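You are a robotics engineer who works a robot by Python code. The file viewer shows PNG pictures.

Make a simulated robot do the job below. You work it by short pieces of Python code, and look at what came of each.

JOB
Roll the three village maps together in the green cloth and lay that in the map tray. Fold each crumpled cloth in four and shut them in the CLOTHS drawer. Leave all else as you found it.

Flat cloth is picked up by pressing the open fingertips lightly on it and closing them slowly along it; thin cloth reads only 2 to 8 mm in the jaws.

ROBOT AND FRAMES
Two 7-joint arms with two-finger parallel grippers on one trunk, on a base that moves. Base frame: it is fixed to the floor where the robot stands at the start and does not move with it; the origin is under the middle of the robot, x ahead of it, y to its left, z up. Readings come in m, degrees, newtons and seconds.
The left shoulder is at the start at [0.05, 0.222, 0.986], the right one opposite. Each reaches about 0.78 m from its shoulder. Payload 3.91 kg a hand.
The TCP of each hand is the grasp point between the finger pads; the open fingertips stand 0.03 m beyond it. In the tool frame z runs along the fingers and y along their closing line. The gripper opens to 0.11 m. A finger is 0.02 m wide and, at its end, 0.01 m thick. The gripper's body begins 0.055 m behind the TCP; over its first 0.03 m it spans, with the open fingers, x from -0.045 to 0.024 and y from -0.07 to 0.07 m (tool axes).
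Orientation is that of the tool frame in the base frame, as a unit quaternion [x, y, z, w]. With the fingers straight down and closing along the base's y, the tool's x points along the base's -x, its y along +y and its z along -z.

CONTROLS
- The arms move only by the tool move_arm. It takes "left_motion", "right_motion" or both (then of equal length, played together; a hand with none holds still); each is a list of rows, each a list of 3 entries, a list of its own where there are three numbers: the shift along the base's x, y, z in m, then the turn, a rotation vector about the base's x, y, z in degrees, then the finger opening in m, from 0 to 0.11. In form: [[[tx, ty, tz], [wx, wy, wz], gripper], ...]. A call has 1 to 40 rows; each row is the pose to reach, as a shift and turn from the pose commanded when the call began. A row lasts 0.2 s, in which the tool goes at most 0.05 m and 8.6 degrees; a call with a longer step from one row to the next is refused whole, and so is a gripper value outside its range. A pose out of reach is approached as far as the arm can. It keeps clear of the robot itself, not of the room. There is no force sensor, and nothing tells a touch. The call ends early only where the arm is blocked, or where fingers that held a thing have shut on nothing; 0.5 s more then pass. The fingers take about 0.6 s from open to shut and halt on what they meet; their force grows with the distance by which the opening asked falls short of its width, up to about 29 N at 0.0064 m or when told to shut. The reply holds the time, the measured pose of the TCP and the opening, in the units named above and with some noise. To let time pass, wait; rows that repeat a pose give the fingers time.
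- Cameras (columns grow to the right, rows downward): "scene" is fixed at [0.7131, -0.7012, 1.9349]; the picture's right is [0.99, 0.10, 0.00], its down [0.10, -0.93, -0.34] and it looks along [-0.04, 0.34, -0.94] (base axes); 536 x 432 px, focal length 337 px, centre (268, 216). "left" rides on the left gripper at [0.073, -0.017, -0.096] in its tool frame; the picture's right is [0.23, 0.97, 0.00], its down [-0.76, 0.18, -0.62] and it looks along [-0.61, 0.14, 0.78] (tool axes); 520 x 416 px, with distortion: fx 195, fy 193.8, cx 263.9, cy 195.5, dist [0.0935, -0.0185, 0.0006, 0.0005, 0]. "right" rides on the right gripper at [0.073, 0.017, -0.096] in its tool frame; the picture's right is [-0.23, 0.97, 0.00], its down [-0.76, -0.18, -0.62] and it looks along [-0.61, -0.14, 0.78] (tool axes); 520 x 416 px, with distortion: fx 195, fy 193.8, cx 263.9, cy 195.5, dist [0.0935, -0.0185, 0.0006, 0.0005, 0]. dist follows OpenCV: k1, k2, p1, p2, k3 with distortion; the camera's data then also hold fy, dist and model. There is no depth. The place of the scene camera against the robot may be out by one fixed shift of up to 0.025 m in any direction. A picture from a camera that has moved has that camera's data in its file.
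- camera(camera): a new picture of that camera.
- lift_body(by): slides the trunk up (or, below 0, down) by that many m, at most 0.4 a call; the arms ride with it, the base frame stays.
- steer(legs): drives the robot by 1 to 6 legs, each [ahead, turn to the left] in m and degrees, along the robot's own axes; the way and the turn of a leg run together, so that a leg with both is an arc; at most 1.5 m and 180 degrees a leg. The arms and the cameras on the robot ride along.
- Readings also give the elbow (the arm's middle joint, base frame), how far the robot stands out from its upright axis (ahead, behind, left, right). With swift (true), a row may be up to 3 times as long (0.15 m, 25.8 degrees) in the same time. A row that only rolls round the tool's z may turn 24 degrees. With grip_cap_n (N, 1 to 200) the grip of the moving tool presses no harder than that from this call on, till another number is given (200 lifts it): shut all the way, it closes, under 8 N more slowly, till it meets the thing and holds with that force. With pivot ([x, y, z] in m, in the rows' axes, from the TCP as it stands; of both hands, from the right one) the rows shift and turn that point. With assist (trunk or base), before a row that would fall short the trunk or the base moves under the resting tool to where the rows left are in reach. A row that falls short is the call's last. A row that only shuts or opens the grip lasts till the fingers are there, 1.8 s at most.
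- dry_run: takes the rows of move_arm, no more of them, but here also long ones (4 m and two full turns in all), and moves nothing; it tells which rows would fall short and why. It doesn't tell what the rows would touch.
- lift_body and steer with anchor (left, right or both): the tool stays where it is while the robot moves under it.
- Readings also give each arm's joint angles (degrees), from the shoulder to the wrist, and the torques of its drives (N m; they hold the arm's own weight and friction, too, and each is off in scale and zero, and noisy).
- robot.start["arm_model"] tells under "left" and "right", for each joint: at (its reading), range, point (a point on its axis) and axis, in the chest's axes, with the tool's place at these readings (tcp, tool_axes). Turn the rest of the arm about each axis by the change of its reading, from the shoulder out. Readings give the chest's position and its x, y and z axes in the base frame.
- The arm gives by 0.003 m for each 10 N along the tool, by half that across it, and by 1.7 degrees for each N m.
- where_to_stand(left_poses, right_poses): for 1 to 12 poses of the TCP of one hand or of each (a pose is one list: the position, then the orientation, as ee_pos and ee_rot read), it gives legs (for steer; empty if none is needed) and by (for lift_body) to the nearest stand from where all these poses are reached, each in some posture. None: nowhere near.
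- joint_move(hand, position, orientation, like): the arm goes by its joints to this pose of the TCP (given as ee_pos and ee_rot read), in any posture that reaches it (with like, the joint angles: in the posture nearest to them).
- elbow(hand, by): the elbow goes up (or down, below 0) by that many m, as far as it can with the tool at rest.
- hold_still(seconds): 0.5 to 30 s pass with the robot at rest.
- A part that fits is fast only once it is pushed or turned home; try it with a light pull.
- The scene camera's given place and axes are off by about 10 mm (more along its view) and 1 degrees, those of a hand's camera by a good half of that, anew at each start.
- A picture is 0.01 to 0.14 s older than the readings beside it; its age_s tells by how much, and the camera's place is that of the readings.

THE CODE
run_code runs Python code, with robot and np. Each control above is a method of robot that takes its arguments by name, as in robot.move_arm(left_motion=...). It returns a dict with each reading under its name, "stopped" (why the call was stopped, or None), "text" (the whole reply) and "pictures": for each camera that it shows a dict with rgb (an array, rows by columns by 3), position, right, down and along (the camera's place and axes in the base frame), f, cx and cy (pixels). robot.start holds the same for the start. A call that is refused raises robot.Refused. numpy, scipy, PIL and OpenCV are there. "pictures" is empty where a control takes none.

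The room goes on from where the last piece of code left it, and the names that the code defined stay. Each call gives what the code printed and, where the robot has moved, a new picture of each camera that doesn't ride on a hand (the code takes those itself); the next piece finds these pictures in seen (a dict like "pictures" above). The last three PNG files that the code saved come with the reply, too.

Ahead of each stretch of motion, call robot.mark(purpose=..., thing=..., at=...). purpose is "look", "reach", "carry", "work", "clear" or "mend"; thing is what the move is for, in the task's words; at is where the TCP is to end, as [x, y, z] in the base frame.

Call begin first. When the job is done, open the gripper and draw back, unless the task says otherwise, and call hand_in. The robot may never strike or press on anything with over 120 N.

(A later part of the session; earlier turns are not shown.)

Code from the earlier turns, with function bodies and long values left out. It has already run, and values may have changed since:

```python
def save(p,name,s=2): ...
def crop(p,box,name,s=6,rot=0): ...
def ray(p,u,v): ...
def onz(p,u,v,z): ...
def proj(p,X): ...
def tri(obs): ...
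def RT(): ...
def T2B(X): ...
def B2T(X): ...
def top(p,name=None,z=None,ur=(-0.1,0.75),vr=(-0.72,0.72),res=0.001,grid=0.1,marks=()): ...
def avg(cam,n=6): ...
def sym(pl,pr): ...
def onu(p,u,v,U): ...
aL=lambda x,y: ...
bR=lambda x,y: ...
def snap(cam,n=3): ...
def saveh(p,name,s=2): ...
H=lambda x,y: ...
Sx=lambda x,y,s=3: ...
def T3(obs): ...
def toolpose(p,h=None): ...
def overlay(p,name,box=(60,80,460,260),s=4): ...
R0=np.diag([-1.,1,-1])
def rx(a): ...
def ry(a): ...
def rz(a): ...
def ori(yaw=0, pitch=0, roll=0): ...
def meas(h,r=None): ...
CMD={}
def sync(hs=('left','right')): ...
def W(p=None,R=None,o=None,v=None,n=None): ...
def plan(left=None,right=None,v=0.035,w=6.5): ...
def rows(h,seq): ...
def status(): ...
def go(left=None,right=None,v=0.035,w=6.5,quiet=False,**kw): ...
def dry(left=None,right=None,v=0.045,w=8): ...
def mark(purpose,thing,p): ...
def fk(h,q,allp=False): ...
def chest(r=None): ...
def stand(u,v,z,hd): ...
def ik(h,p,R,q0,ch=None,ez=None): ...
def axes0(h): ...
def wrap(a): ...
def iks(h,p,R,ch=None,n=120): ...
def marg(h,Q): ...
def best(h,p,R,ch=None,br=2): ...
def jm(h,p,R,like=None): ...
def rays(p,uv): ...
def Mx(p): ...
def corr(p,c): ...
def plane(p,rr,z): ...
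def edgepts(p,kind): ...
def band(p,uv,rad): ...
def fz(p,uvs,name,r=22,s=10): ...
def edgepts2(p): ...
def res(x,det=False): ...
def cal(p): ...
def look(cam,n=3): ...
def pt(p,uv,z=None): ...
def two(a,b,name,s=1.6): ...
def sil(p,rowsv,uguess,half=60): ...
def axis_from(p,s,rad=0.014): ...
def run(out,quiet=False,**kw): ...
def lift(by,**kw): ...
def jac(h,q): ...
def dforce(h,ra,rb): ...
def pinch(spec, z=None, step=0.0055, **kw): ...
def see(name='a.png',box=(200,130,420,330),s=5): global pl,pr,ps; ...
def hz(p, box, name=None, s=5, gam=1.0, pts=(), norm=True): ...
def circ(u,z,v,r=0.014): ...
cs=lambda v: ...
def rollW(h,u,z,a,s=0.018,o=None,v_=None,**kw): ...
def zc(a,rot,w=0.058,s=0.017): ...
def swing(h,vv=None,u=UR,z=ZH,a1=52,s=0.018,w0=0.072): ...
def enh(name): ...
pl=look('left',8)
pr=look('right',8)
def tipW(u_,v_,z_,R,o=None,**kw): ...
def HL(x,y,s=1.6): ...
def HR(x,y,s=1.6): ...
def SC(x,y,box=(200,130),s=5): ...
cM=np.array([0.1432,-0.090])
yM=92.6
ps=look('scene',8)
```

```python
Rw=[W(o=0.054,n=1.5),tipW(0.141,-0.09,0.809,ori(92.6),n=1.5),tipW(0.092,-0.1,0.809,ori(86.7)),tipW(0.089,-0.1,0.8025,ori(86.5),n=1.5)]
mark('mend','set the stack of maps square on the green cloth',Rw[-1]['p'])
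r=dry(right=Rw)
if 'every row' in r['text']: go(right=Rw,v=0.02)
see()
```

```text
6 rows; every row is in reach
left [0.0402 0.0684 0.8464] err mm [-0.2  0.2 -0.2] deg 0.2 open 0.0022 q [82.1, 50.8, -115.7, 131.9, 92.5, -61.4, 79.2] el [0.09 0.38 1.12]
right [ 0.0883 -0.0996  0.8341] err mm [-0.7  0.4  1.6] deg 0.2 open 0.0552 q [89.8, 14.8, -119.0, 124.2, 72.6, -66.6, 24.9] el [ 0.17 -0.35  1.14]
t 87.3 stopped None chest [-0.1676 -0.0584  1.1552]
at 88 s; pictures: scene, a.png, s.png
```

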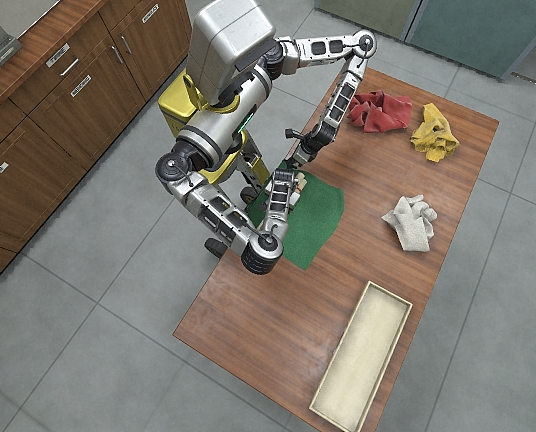

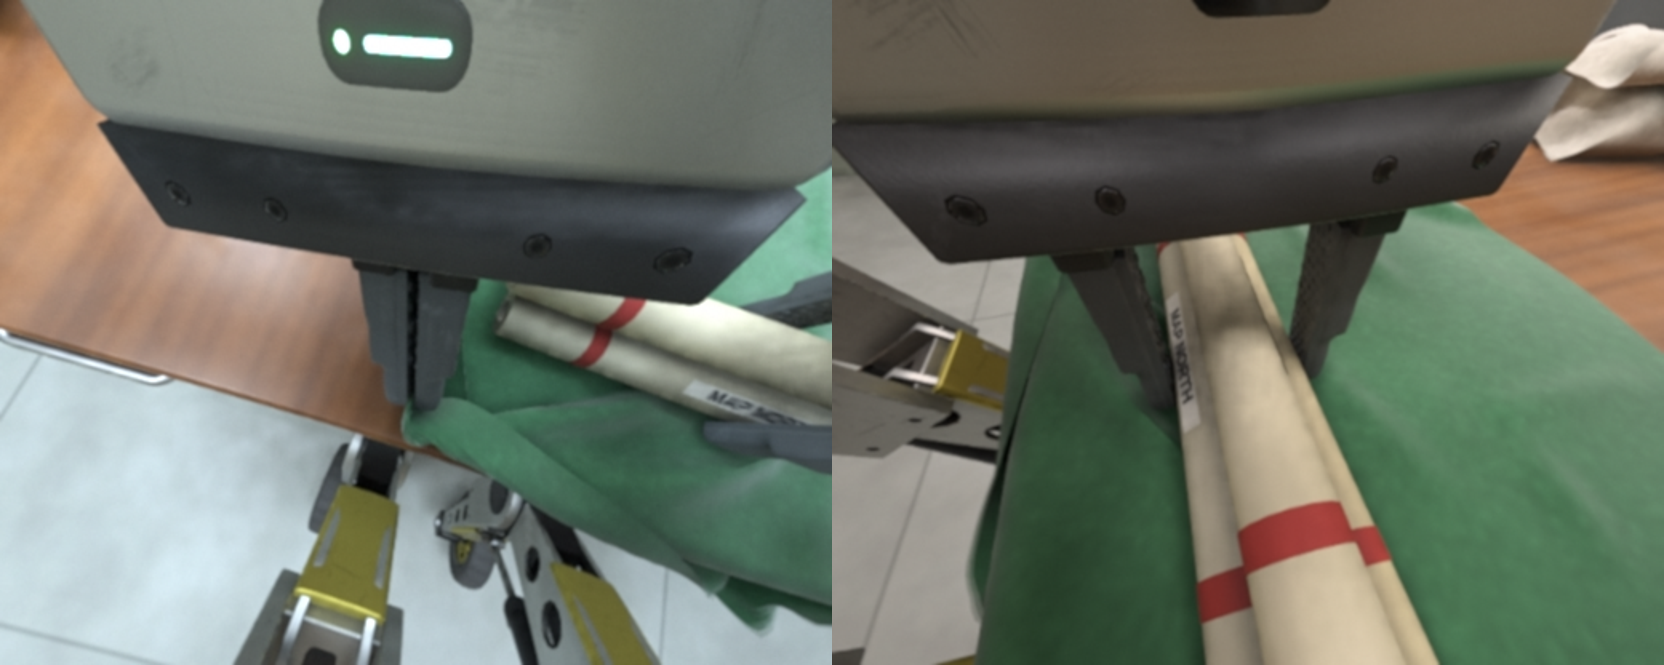

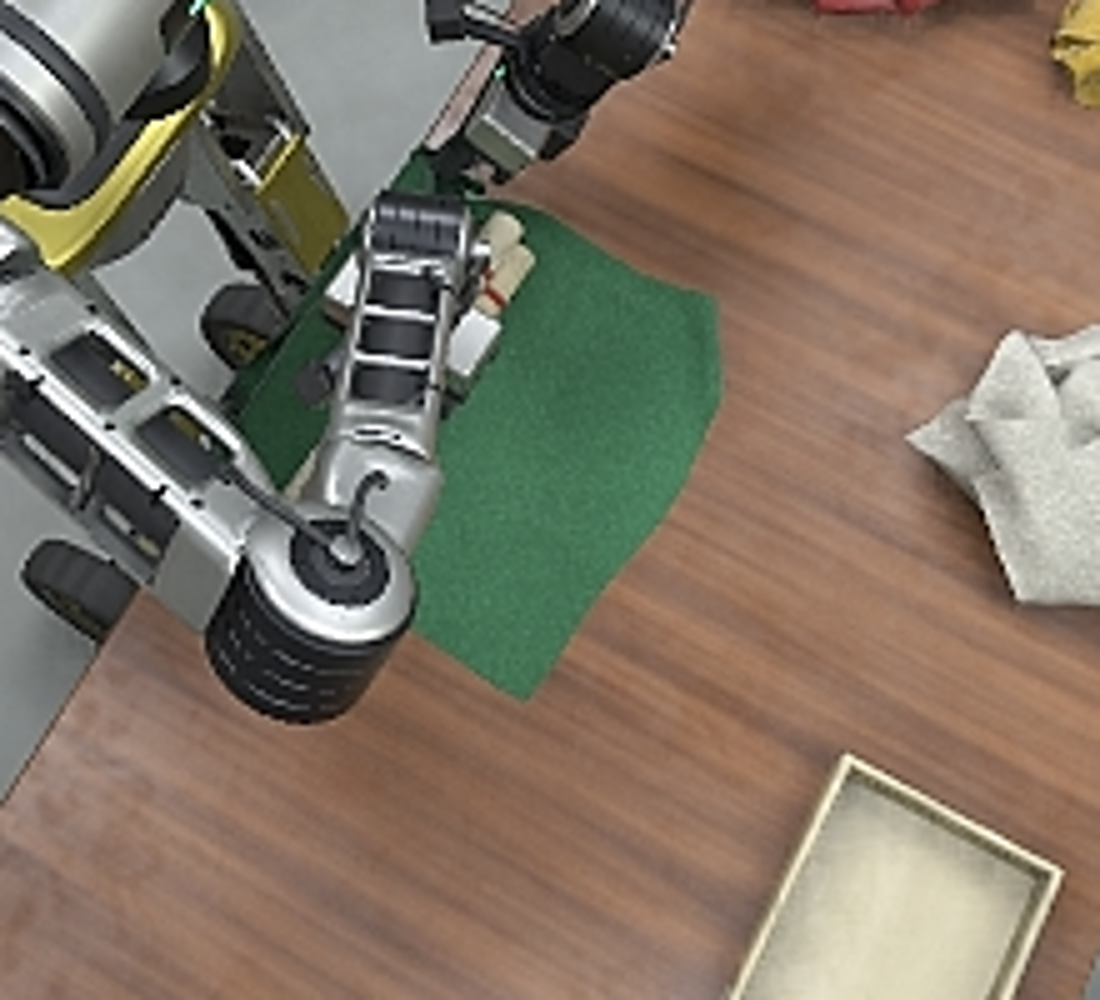

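```python
Rw=[tipW(0.09,-0.1,0.8012,ori(86.5),n=1),tipW(0.145,-0.099,0.8012,ori(88.5)),tipW(0.205,-0.097,0.8012,ori(90.5))]
Lw=[W(),tipW(0.07,0.061,0.82,ori(0,-20,-12)),tipW(0.12,0.06,0.822,ori(0,-15,-12))]
mark('mend','slide the green cloth with the maps onto the table',Rw[-1]['p'])
r=dry(left=Lw,right=Rw)
if 'every row' in r['text']: go(left=Lw,right=Rw,v=0.015)
see()
top(ps,'b.png',z=0.80,ur=(-0.03,0.45),vr=(-0.32,0.14),res=0.0005,grid=0.02);
```

```text
4 rows; every row is in reach
left [0.1273 0.0662 0.85  ] err mm [-0.3 -0.  -0.3] deg 0.3 open 0.0022 q [85.9, 48.2, -112.7, 122.2, 92.1, -62.0, 72.8] el [0.11 0.37 1.13]
right [ 0.2047 -0.0972  0.8311] err mm [-0.3 -0.2 -0.1] deg 0.2 open 0.0547 q [90.4, 15.6, -116.6, 101.6, 84.8, -64.0, -4.8] el [ 0.17 -0.35  1.15]
t 90.1 stopped None chest [-0.1675 -0.0584  1.1562]
at 90 s; pictures: scene, a.png, s.png, b.png
```

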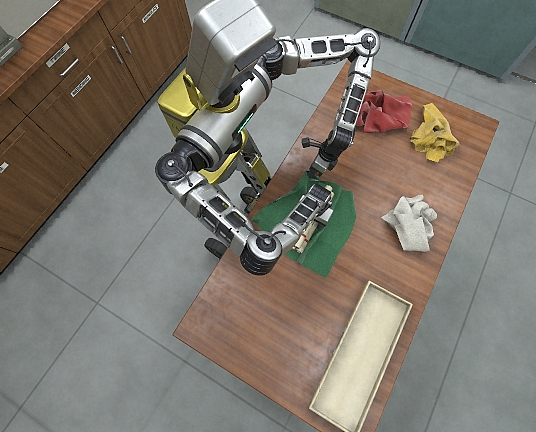

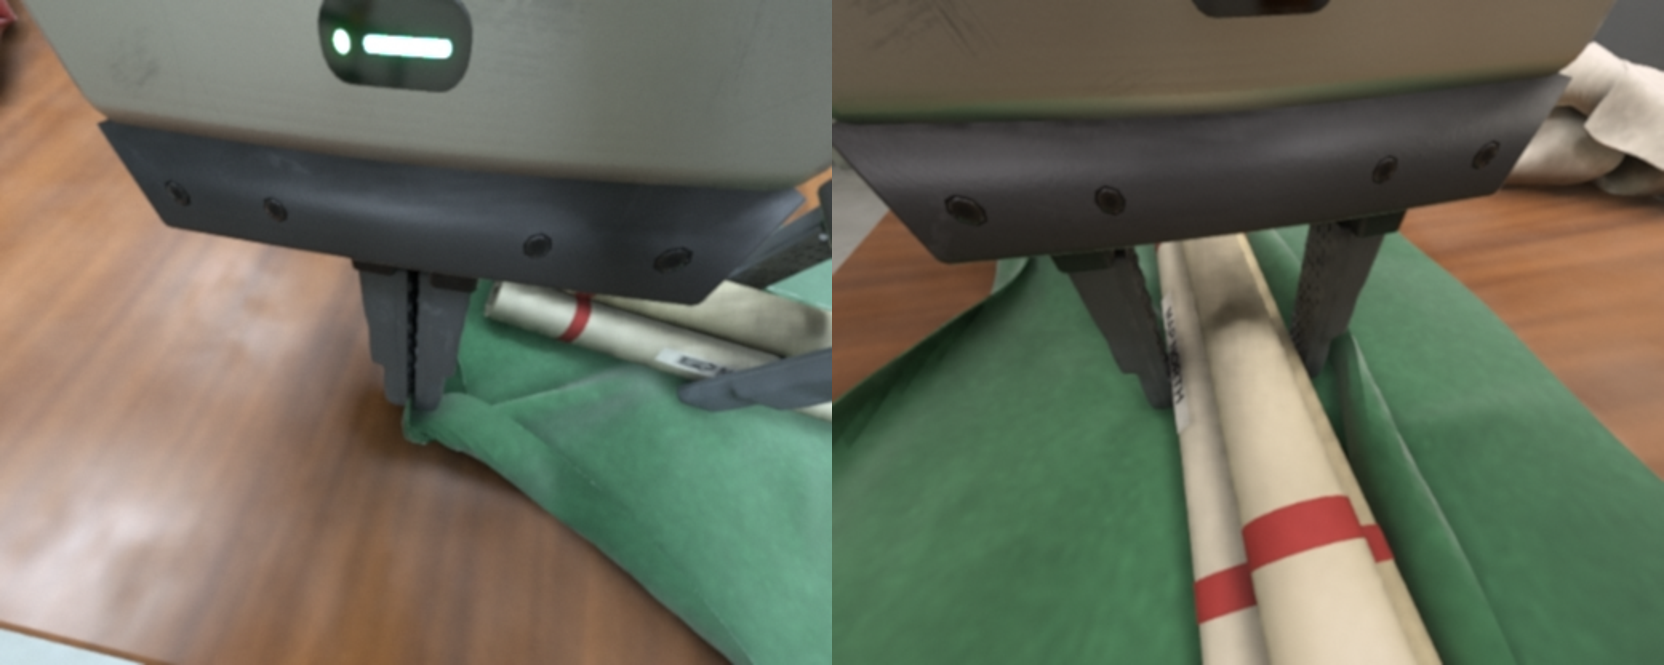

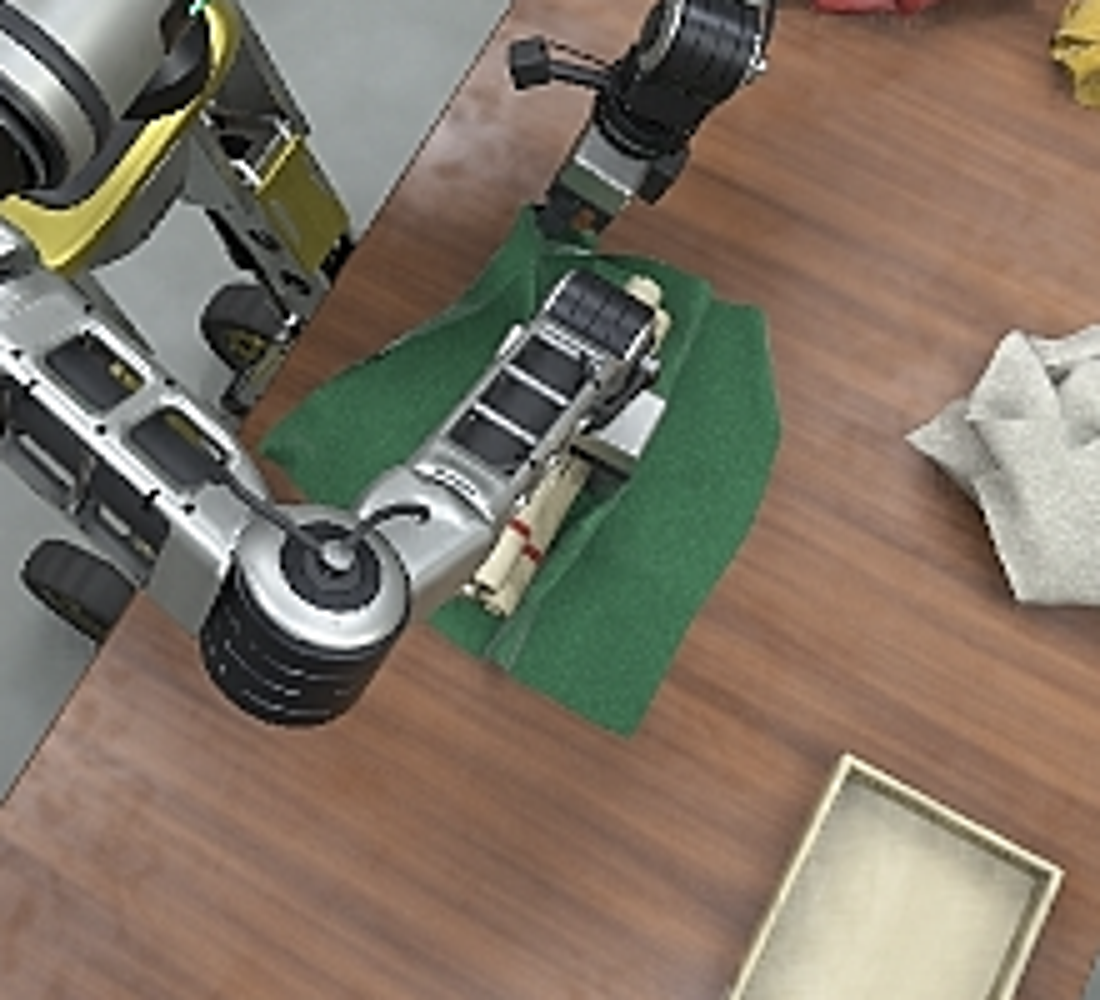

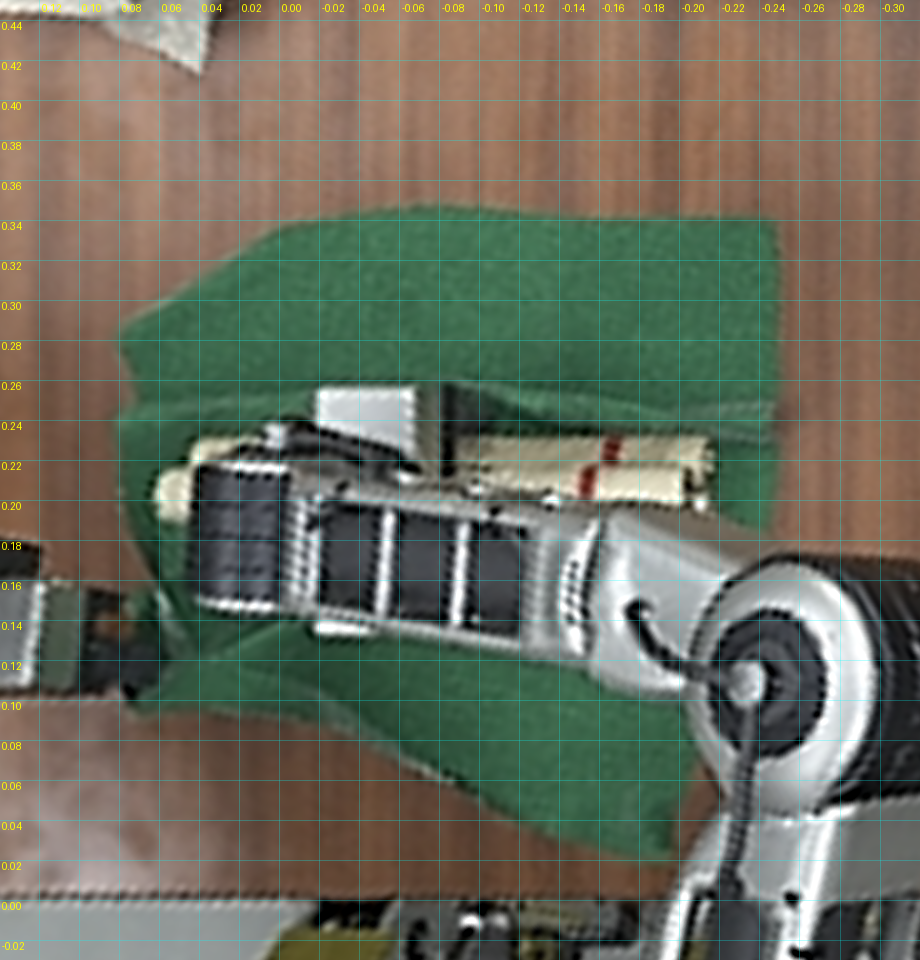

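```python
Rw=[tipW(0.205,-0.097,0.803,ori(90.5),0.068,n=2),tipW(0.205,-0.098,0.86,ori(90.5)),tipW(0.13,-0.14,0.875,ori(40,-8),0.04),tipW(0.045,-0.165,0.845,ori(-14,-14),0.034)]
mark('reach','near-right corner of the green cloth',Rw[-1]['p'])
r=dry(right=Rw)
if 'every row' in r['text']: go(right=Rw,w=7.5,grip_cap_n=200)
see()
top(pr,'b.png',z=0.80,ur=(-0.03,0.2),vr=(-0.28,-0.05),res=0.0003,grid=0.02);
```

```text
21 rows; every row is in reach
left [0.1274 0.0663 0.8503] err mm [-0.2  0.  -0. ] deg 0.2 open 0.0022 q [86.0, 48.3, -112.6, 122.3, 92.3, -62.1, 72.8] el [0.11 0.37 1.13]
right [ 0.0517 -0.1648  0.8737] err mm [-0.6  0.2 -0.4] deg 0.4 open 0.0358 q [97.6, 29.7, -121.0, 133.2, 90.9, -63.7, 110.7] el [ 0.14 -0.42  1.18]
t 95.2 stopped None chest [-0.1675 -0.0583  1.1556]
at 95 s; pictures: scene, a.png, s.png, b.png
```

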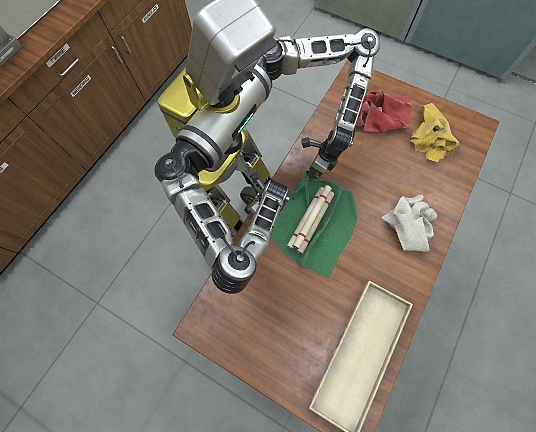

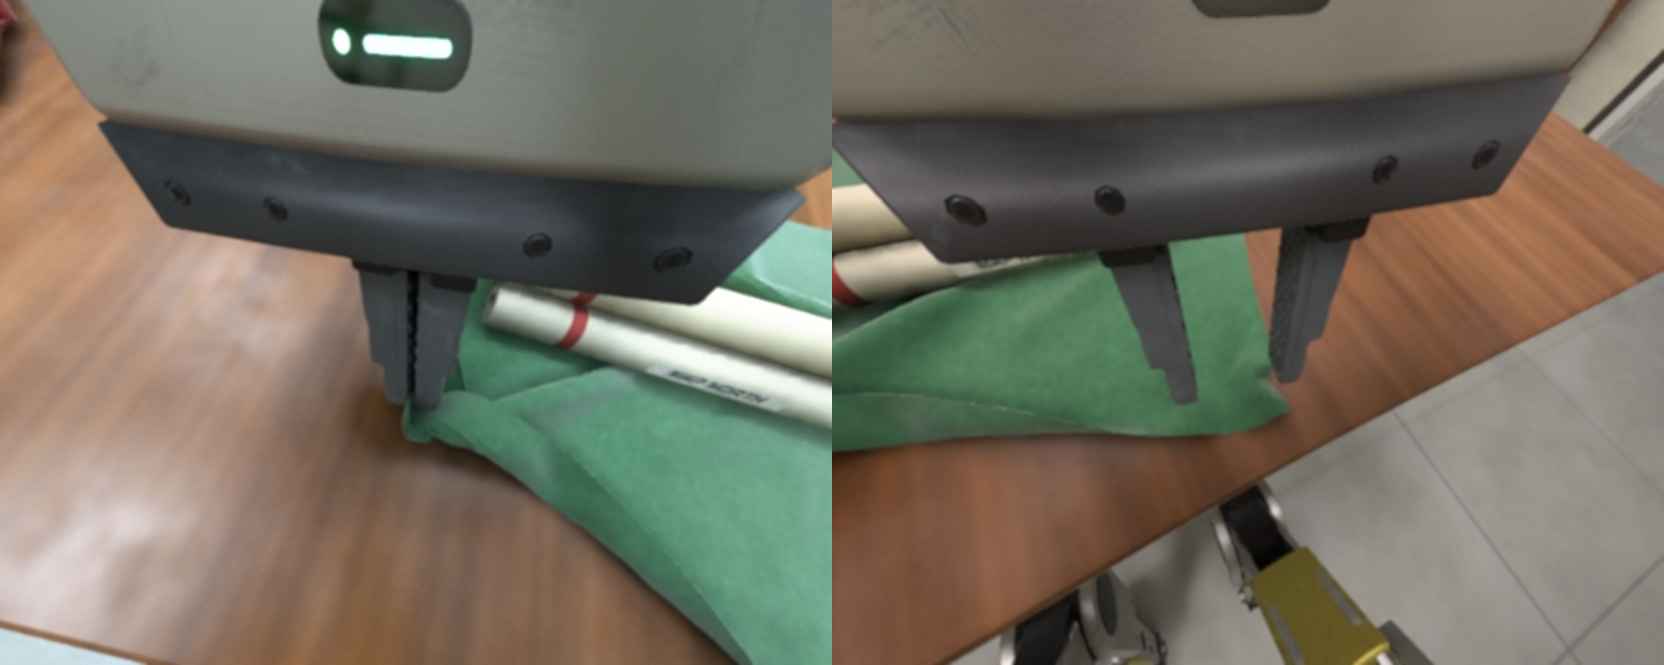

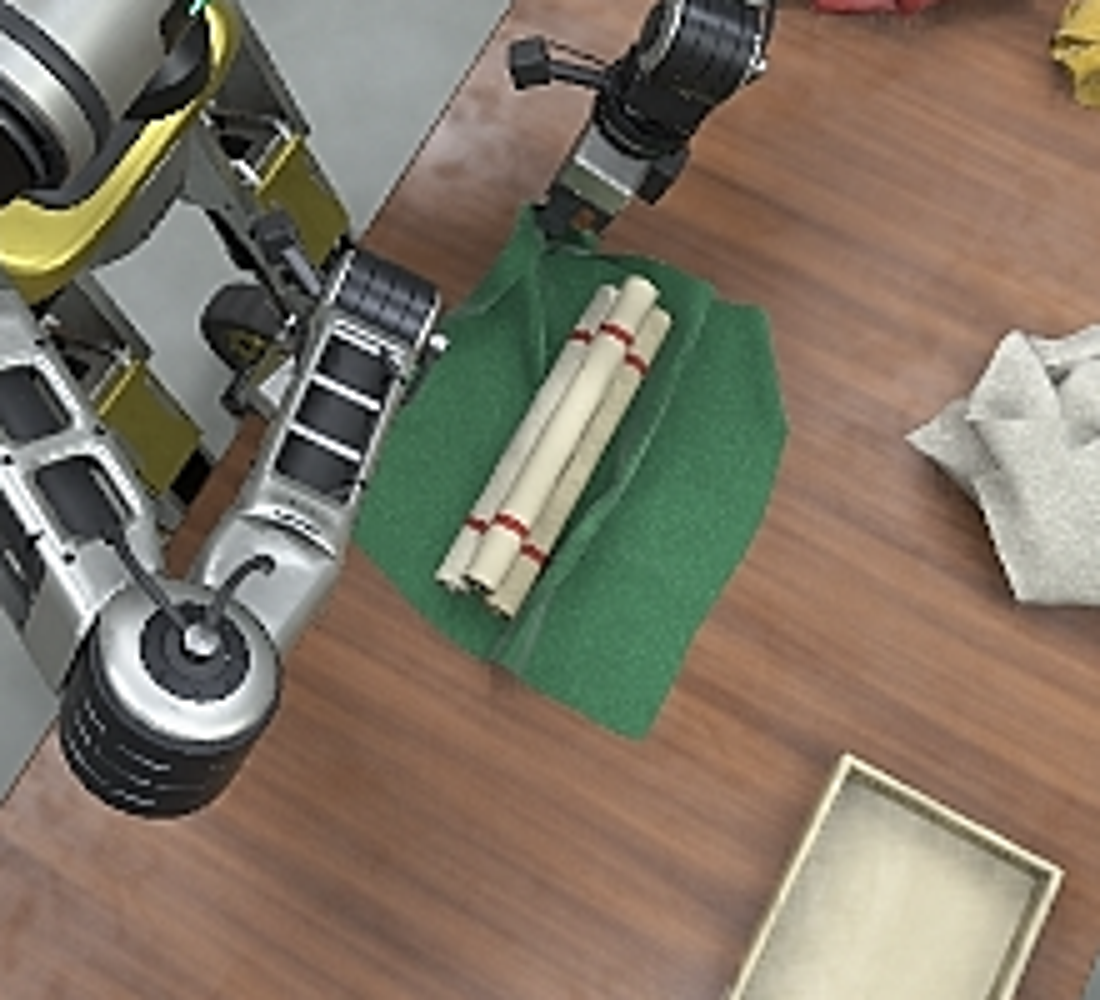

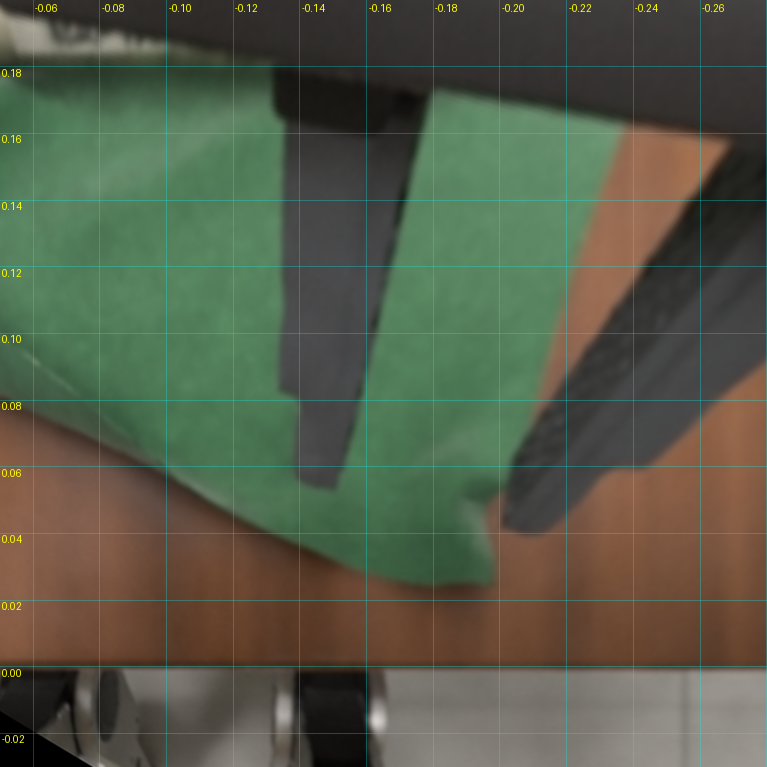

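```python
def ori2(yaw,tilt=0,roll=0): return rz(yaw)@ry(-tilt)@rx(roll)@R0   # tilt about the closing line
Rr_=ori2(-12,-8)
Rw=[tipW(0.036,-0.168,0.812,Rr_,0.034),tipW(0.035,-0.168,0.801,Rr_,v=0.006)]
r=dry(right=Rw)
if 'every row' in r['text']:
    go(right=Rw,v=0.025)
    see('b.png',None)
    pinch({'right':0.6},step=0.005)
see(box=None)
```

```text
3 rows; every row is in reach
left [0.1274 0.0664 0.8502] err mm [-0.2  0.1 -0.1] deg 0.2 open 0.0022 q [86.0, 48.3, -112.7, 122.2, 92.2, -62.1, 72.8] el [0.11 0.37 1.13]
right [ 0.0389 -0.1687  0.832 ] err mm [-0.2  0.2  1.3] deg 0.2 open 0.0329 q [92.4, 28.4, -127.7, 136.0, 71.2, -59.7, 119.8] el [ 0.14 -0.42  1.16]
t 96.5 stopped None chest [-0.1676 -0.0583  1.1559]
left [0.1273 0.0662 0.8503] err mm [-0.3 -0.  -0. ] deg 0.2 open 0.0022 q [86.0, 48.3, -112.6, 122.2, 92.2, -62.1, 72.8] el [0.11 0.37 1.13]
right [ 0.0409 -0.16    0.832 ] err mm [-0.   0.   1.3] deg 0.3 open 0.0024 q [92.0, 26.4, -126.6, 134.9, 72.0, -60.3, 120.5] el [ 0.15 -0.41  1.15]
t 98.1 stopped None chest [-0.1676 -0.0584  1.1559]
at 98 s; pictures: scene, b.png, a.png
```

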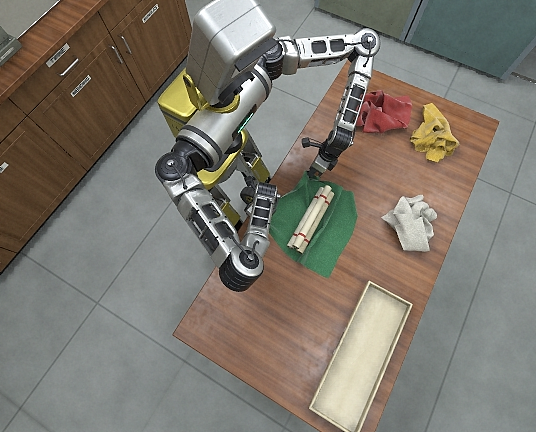

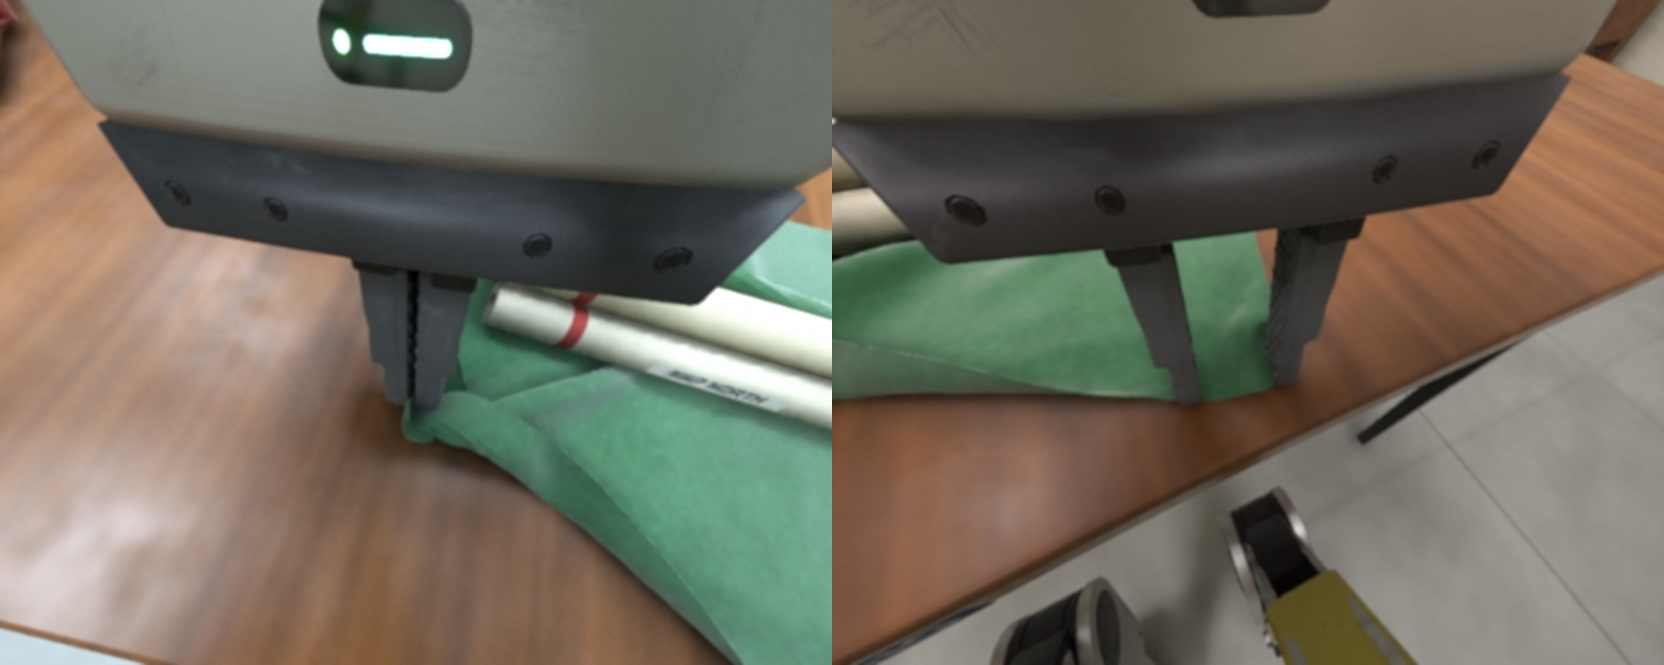

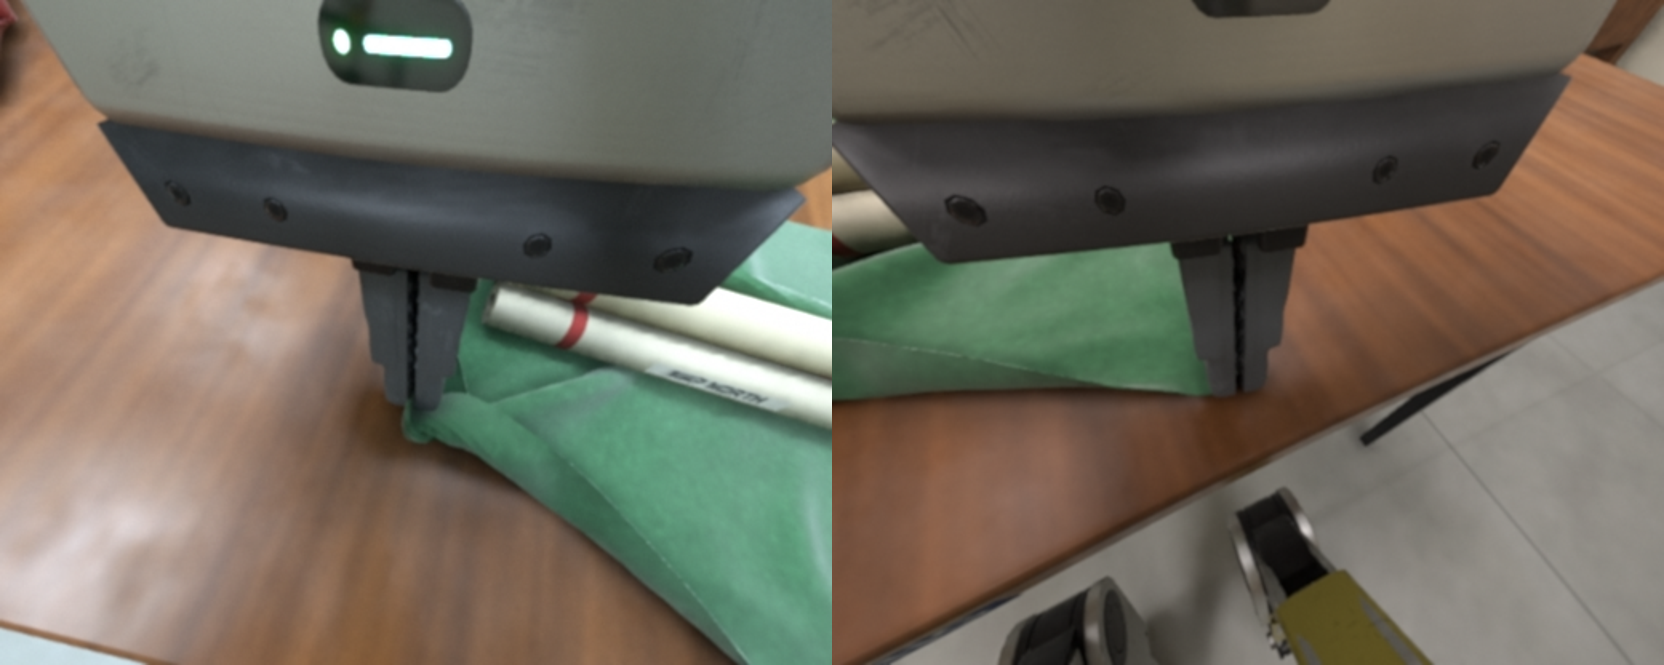

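```python
Lw=[tipW(0.118,0.058,0.835,ori(0,-15,-9)),tipW(0.13,0.052,0.872,ori(0,-15,-5)),tipW(0.18,0.047,0.905,ori(0,-18)),tipW(0.228,0.045,0.893,ori(0,-23)),tipW(0.251,0.045,0.855,ori(0,-28)),tipW(0.249,0.045,0.824,ori(0,-30))]
Rw=[tipW(0.055,-0.17,0.84,ori2(-9,-12)),tipW(0.10,-0.19,0.888,ori2(-4,-17)),tipW(0.175,-0.203,0.918,ori(0,-25)),tipW(0.232,-0.205,0.9,ori(0,-33)),tipW(0.255,-0.205,0.857,ori(0,-40)),tipW(0.249,-0.205,0.824,ori(0,-44))]
mark('work','fold the green cloth over the maps',Rw[-1]['p'])
r=dry(left=Lw,right=Rw)
if 'every row' in r['text']: go(left=Lw,right=Rw,v=0.022)
see()
```

```text
8 rows; every row is in reach
left [0.2643 0.0449 0.8501] err mm [ 0.3 -0.1  0.1] deg 0.1 open 0.0022 q [83.1, 20.6, -107.5, 69.0, 113.9, -89.2, 46.4] el [0.17 0.24 1.12]
right [ 0.2693 -0.2046  0.8457] err mm [-0.6  0.4  0.1] deg 0.1 open 0.0022 q [80.2, 9.8, -114.5, 43.1, 124.6, -103.9, 28.7] el [ 0.17 -0.32  1.1 ]
t 101.8 stopped None chest [-0.1677 -0.0584  1.1571]
at 102 s; pictures: scene, a.png, s.png
```

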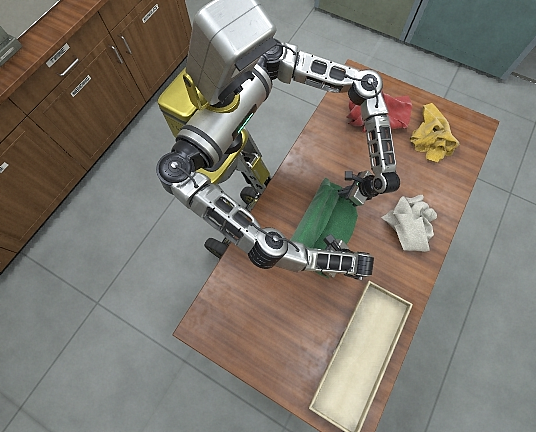

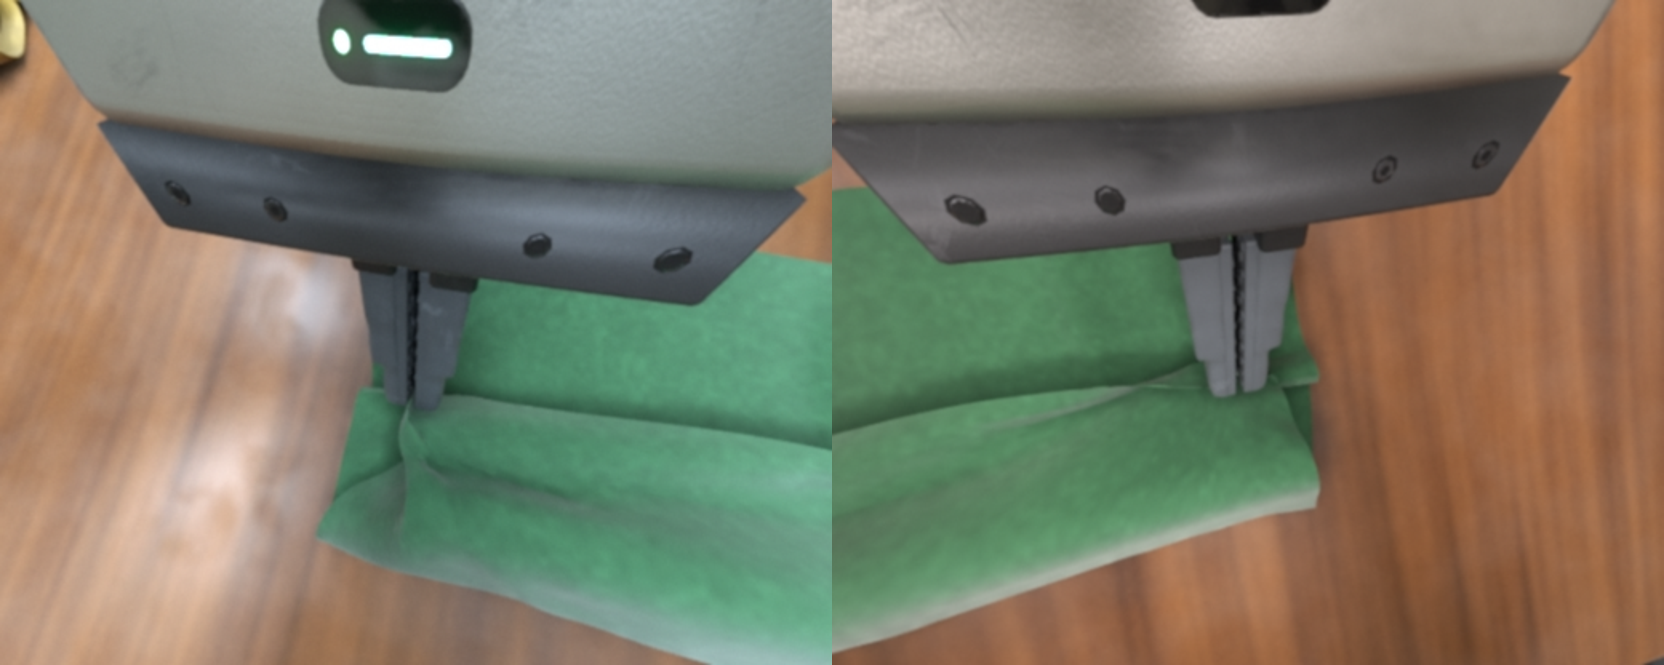

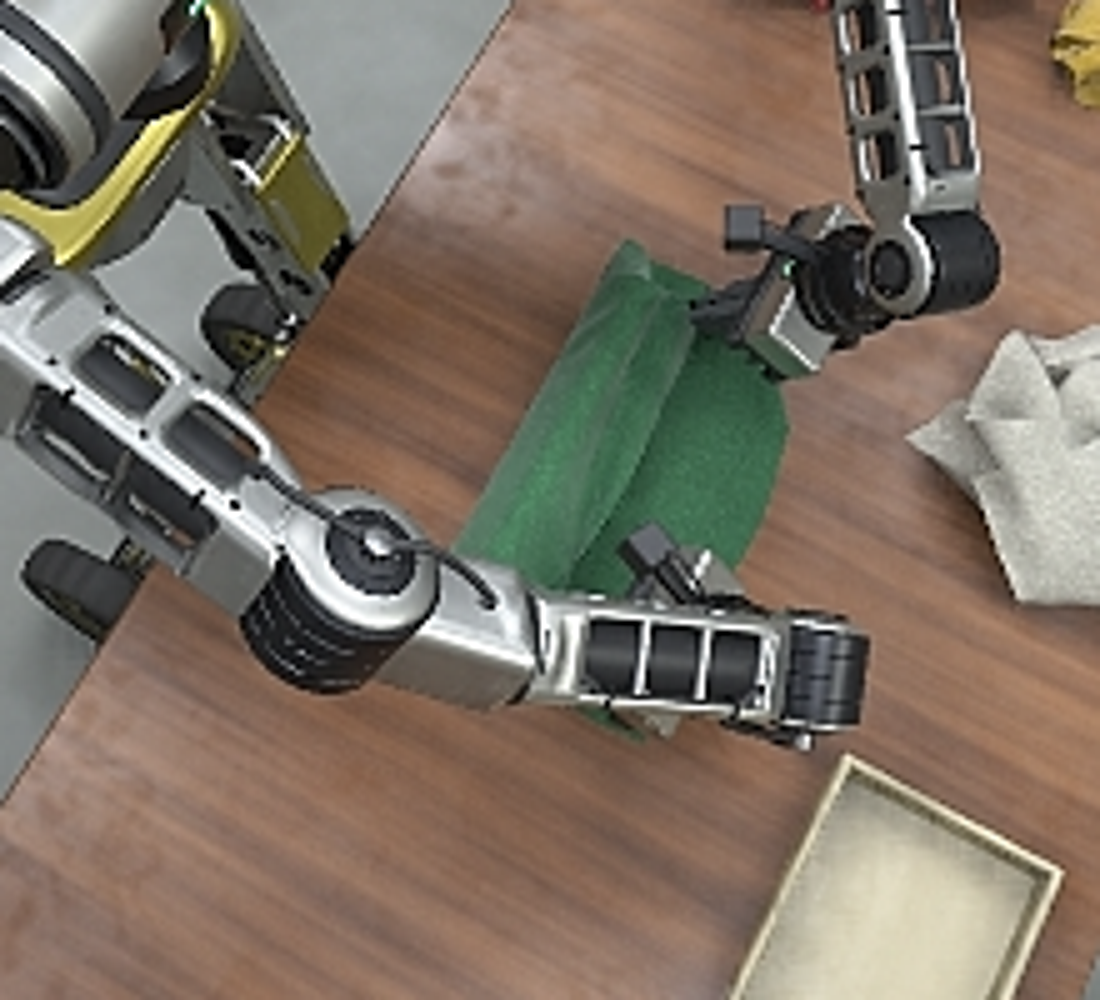

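```python
Lw=[tipW(0.246,0.046,0.818,ori(0,-30),n=1.5),tipW(0.246,0.058,0.818,ori(0,-30),0.026,n=3),tipW(0.262,0.058,0.845,ori(0,-24),0.03),tipW(0.31,0.03,0.865,ori(0,0),0.036)]
Rw=[tipW(0.246,-0.206,0.819,ori(0,-44),n=1.5),tipW(0.246,-0.218,0.819,ori(0,-44),0.026,n=3),tipW(0.268,-0.218,0.843,ori(0,-35),0.03),tipW(0.335,-0.215,0.865,ori(0,0),0.036)]
mark('reach','far corners of the green cloth',Rw[-1]['p'])
r=dry(left=Lw,right=Rw)
if 'every row' in r['text']: go(left=Lw,right=Rw,v=0.03)
see()
top(pl,'b.png',z=0.802,ur=(0.2,0.4),vr=(-0.12,0.12),res=0.0003,grid=0.02);
top(ps,'s.png',z=0.802,ur=(0.1,0.42),vr=(-0.3,0.14),res=0.0005,grid=0.02);
```

```text
12 rows; every row is in reach
left [0.3104 0.0299 0.8949] err mm [ 0.4 -0.1 -0.1] deg 0.2 open 0.0372 q [94.3, 25.6, -109.5, 88.4, 94.7, -72.6, 63.0] el [0.17 0.27 1.17]
right [ 0.3349 -0.2151  0.8949] err mm [-0.1 -0.1 -0.1] deg 0.3 open 0.0358 q [99.1, 26.4, -118.0, 81.9, 102.2, -67.7, 49.3] el [ 0.14 -0.41  1.19]
t 104.8 stopped None chest [-0.1675 -0.0583  1.1553]
at 105 s; pictures: scene, a.png, b.png, s.png
```

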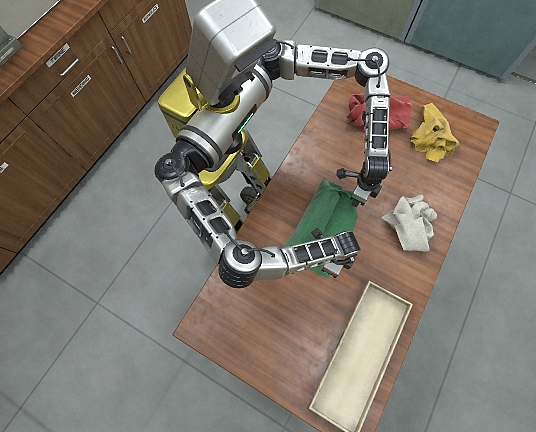

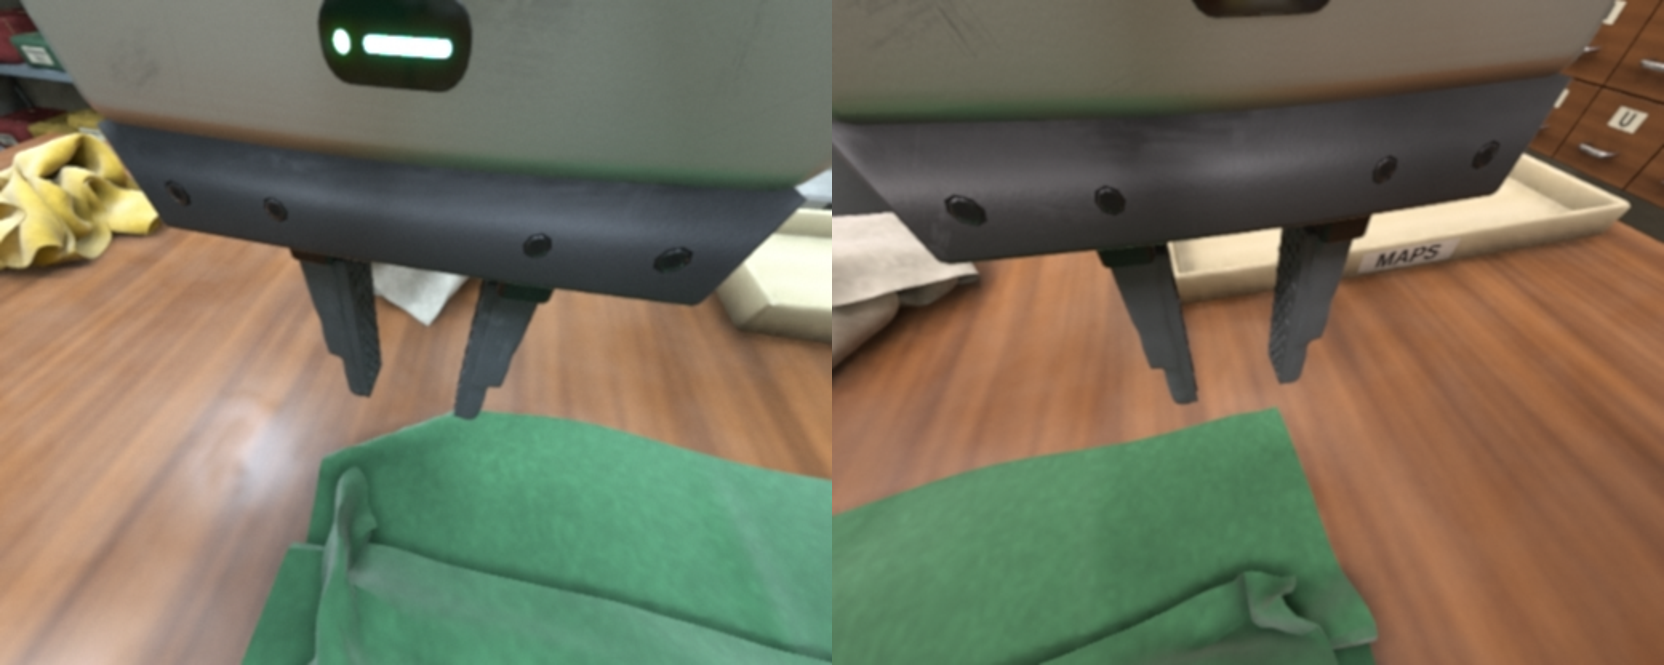

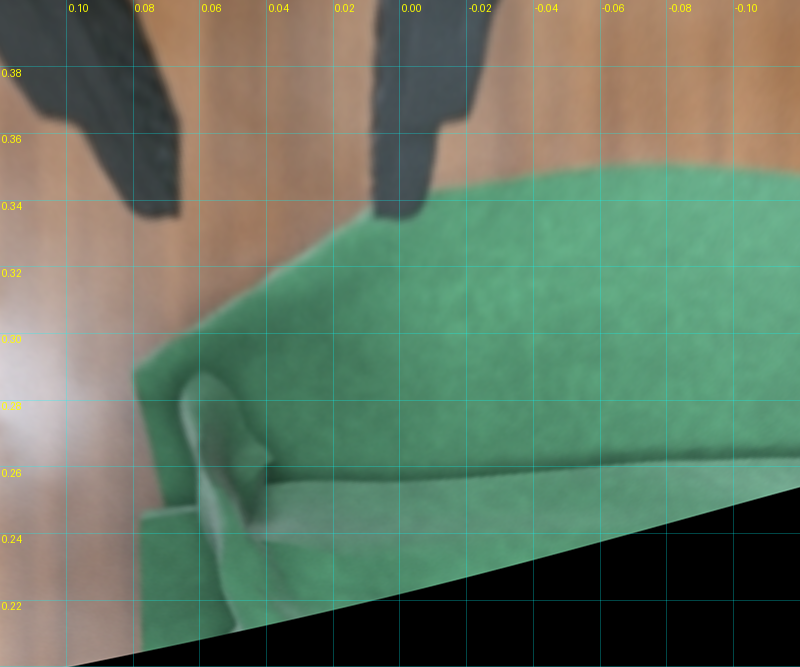

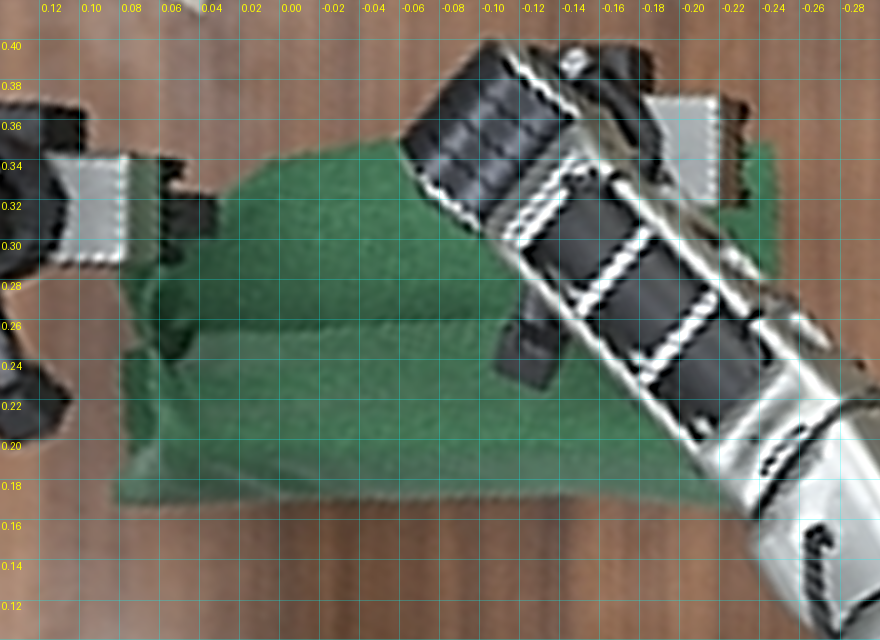

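```python
top(pr,'b.png',z=0.801,ur=(0.25,0.4),vr=(-0.28,-0.12),res=0.0003,grid=0.02)
print([pt(pr,HR(*q),0.80) for q in ((1277,408),(1230,416),(1160,436))],[pt(pl,HL(*q),0.801) for q in ((490,411),(560,417),(620,428))])
```

```text
[array([ 0.347 , -0.2455,  0.8   ]), array([ 0.3485, -0.2142,  0.8   ]), array([ 0.3455, -0.1698,  0.8   ])] [array([ 0.3446, -0.0151,  0.801 ]), array([ 0.3514, -0.0591,  0.801 ]), array([ 0.3527, -0.0939,  0.801 ])]
at 105 s; pictures: b.png
```

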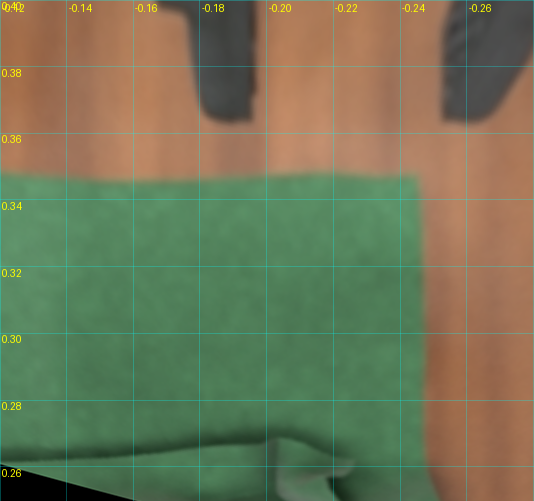

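```python
Lw=[tipW(0.338,-0.016,0.825,ori(-6),0.032),tipW(0.3405,-0.018,0.806,ori(-6)),tipW(0.3405,-0.018,0.7994,ori(-6),v=0.005)]
Rw=[tipW(0.342,-0.196,0.825,ori(0),0.032),tipW(0.343,-0.196,0.806,ori(0)),tipW(0.343,-0.196,0.7994,ori(0),v=0.005)]
go(left=Lw,right=Rw,v=0.025)
mark('work','wind the rest of the green cloth round the maps',[0.39,-0.183,0.85])
pinch({'left':-1,'right':1},step=0.005)
yl,yr=CMD['left'][0][1],CMD['right'][0][1]
go(left=[tipW(0.352,yl,0.808,ori(-4)),tipW(0.392,yl,0.822,ori(0,3))],right=[tipW(0.354,yr,0.808,ori(0)),tipW(0.393,yr,0.822,ori(0,3))],v=0.015)
see()
top(ps,'b.png',z=0.815,ur=(0.1,0.42),vr=(-0.3,0.14),res=0.0005,grid=0.02);
```

```text
left [ 0.3408 -0.0181  0.8313] err mm [ 0.3 -0.1  1.9] deg 0.1 open 0.0302 q [85.7, 12.6, -110.2, 69.3, 93.6, -68.7, 52.3] el [0.18 0.2  1.12]
right [ 0.343  -0.1951  0.8311] err mm [-0.   0.9  1.7] deg 0.4 open 0.0314 q [91.5, 20.2, -119.8, 73.8, 100.1, -62.2, 49.1] el [ 0.16 -0.38  1.15]
t 106.5 stopped None chest [-0.1682 -0.0583  1.1532]
left [ 0.3392 -0.0315  0.8313] err mm [0.2 0.5 1.9] deg 0.3 open 0.0024 q [85.3, 10.7, -109.7, 68.1, 93.4, -69.0, 53.1] el [0.18 0.19 1.12]
right [ 0.3432 -0.182   0.8312] err mm [ 0.2 -0.   1.8] deg 0.3 open 0.0024 q [91.1, 18.3, -119.2, 72.8, 100.0, -62.8, 50.2] el [ 0.16 -0.37  1.15]
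t 107.9 stopped None chest [-0.1681 -0.0583  1.1531]
left [ 0.3901 -0.0323  0.8517] err mm [-0.4 -0.4 -0.3] deg 0.2 open 0.0024 q [85.1, 5.7, -107.1, 53.6, 94.4, -71.1, 49.9] el [0.19 0.16 1.12]
right [ 0.391  -0.1821  0.8521] err mm [-0.4 -0.1  0.1] deg 0.2 open 0.0024 q [90.7, 13.7, -117.3, 59.8, 103.0, -65.0, 42.0] el [ 0.17 -0.34  1.15]
t 109.1 stopped None chest [-0.1676 -0.0584  1.1549]
at 109 s; pictures: scene, a.png, s.png, b.png
```

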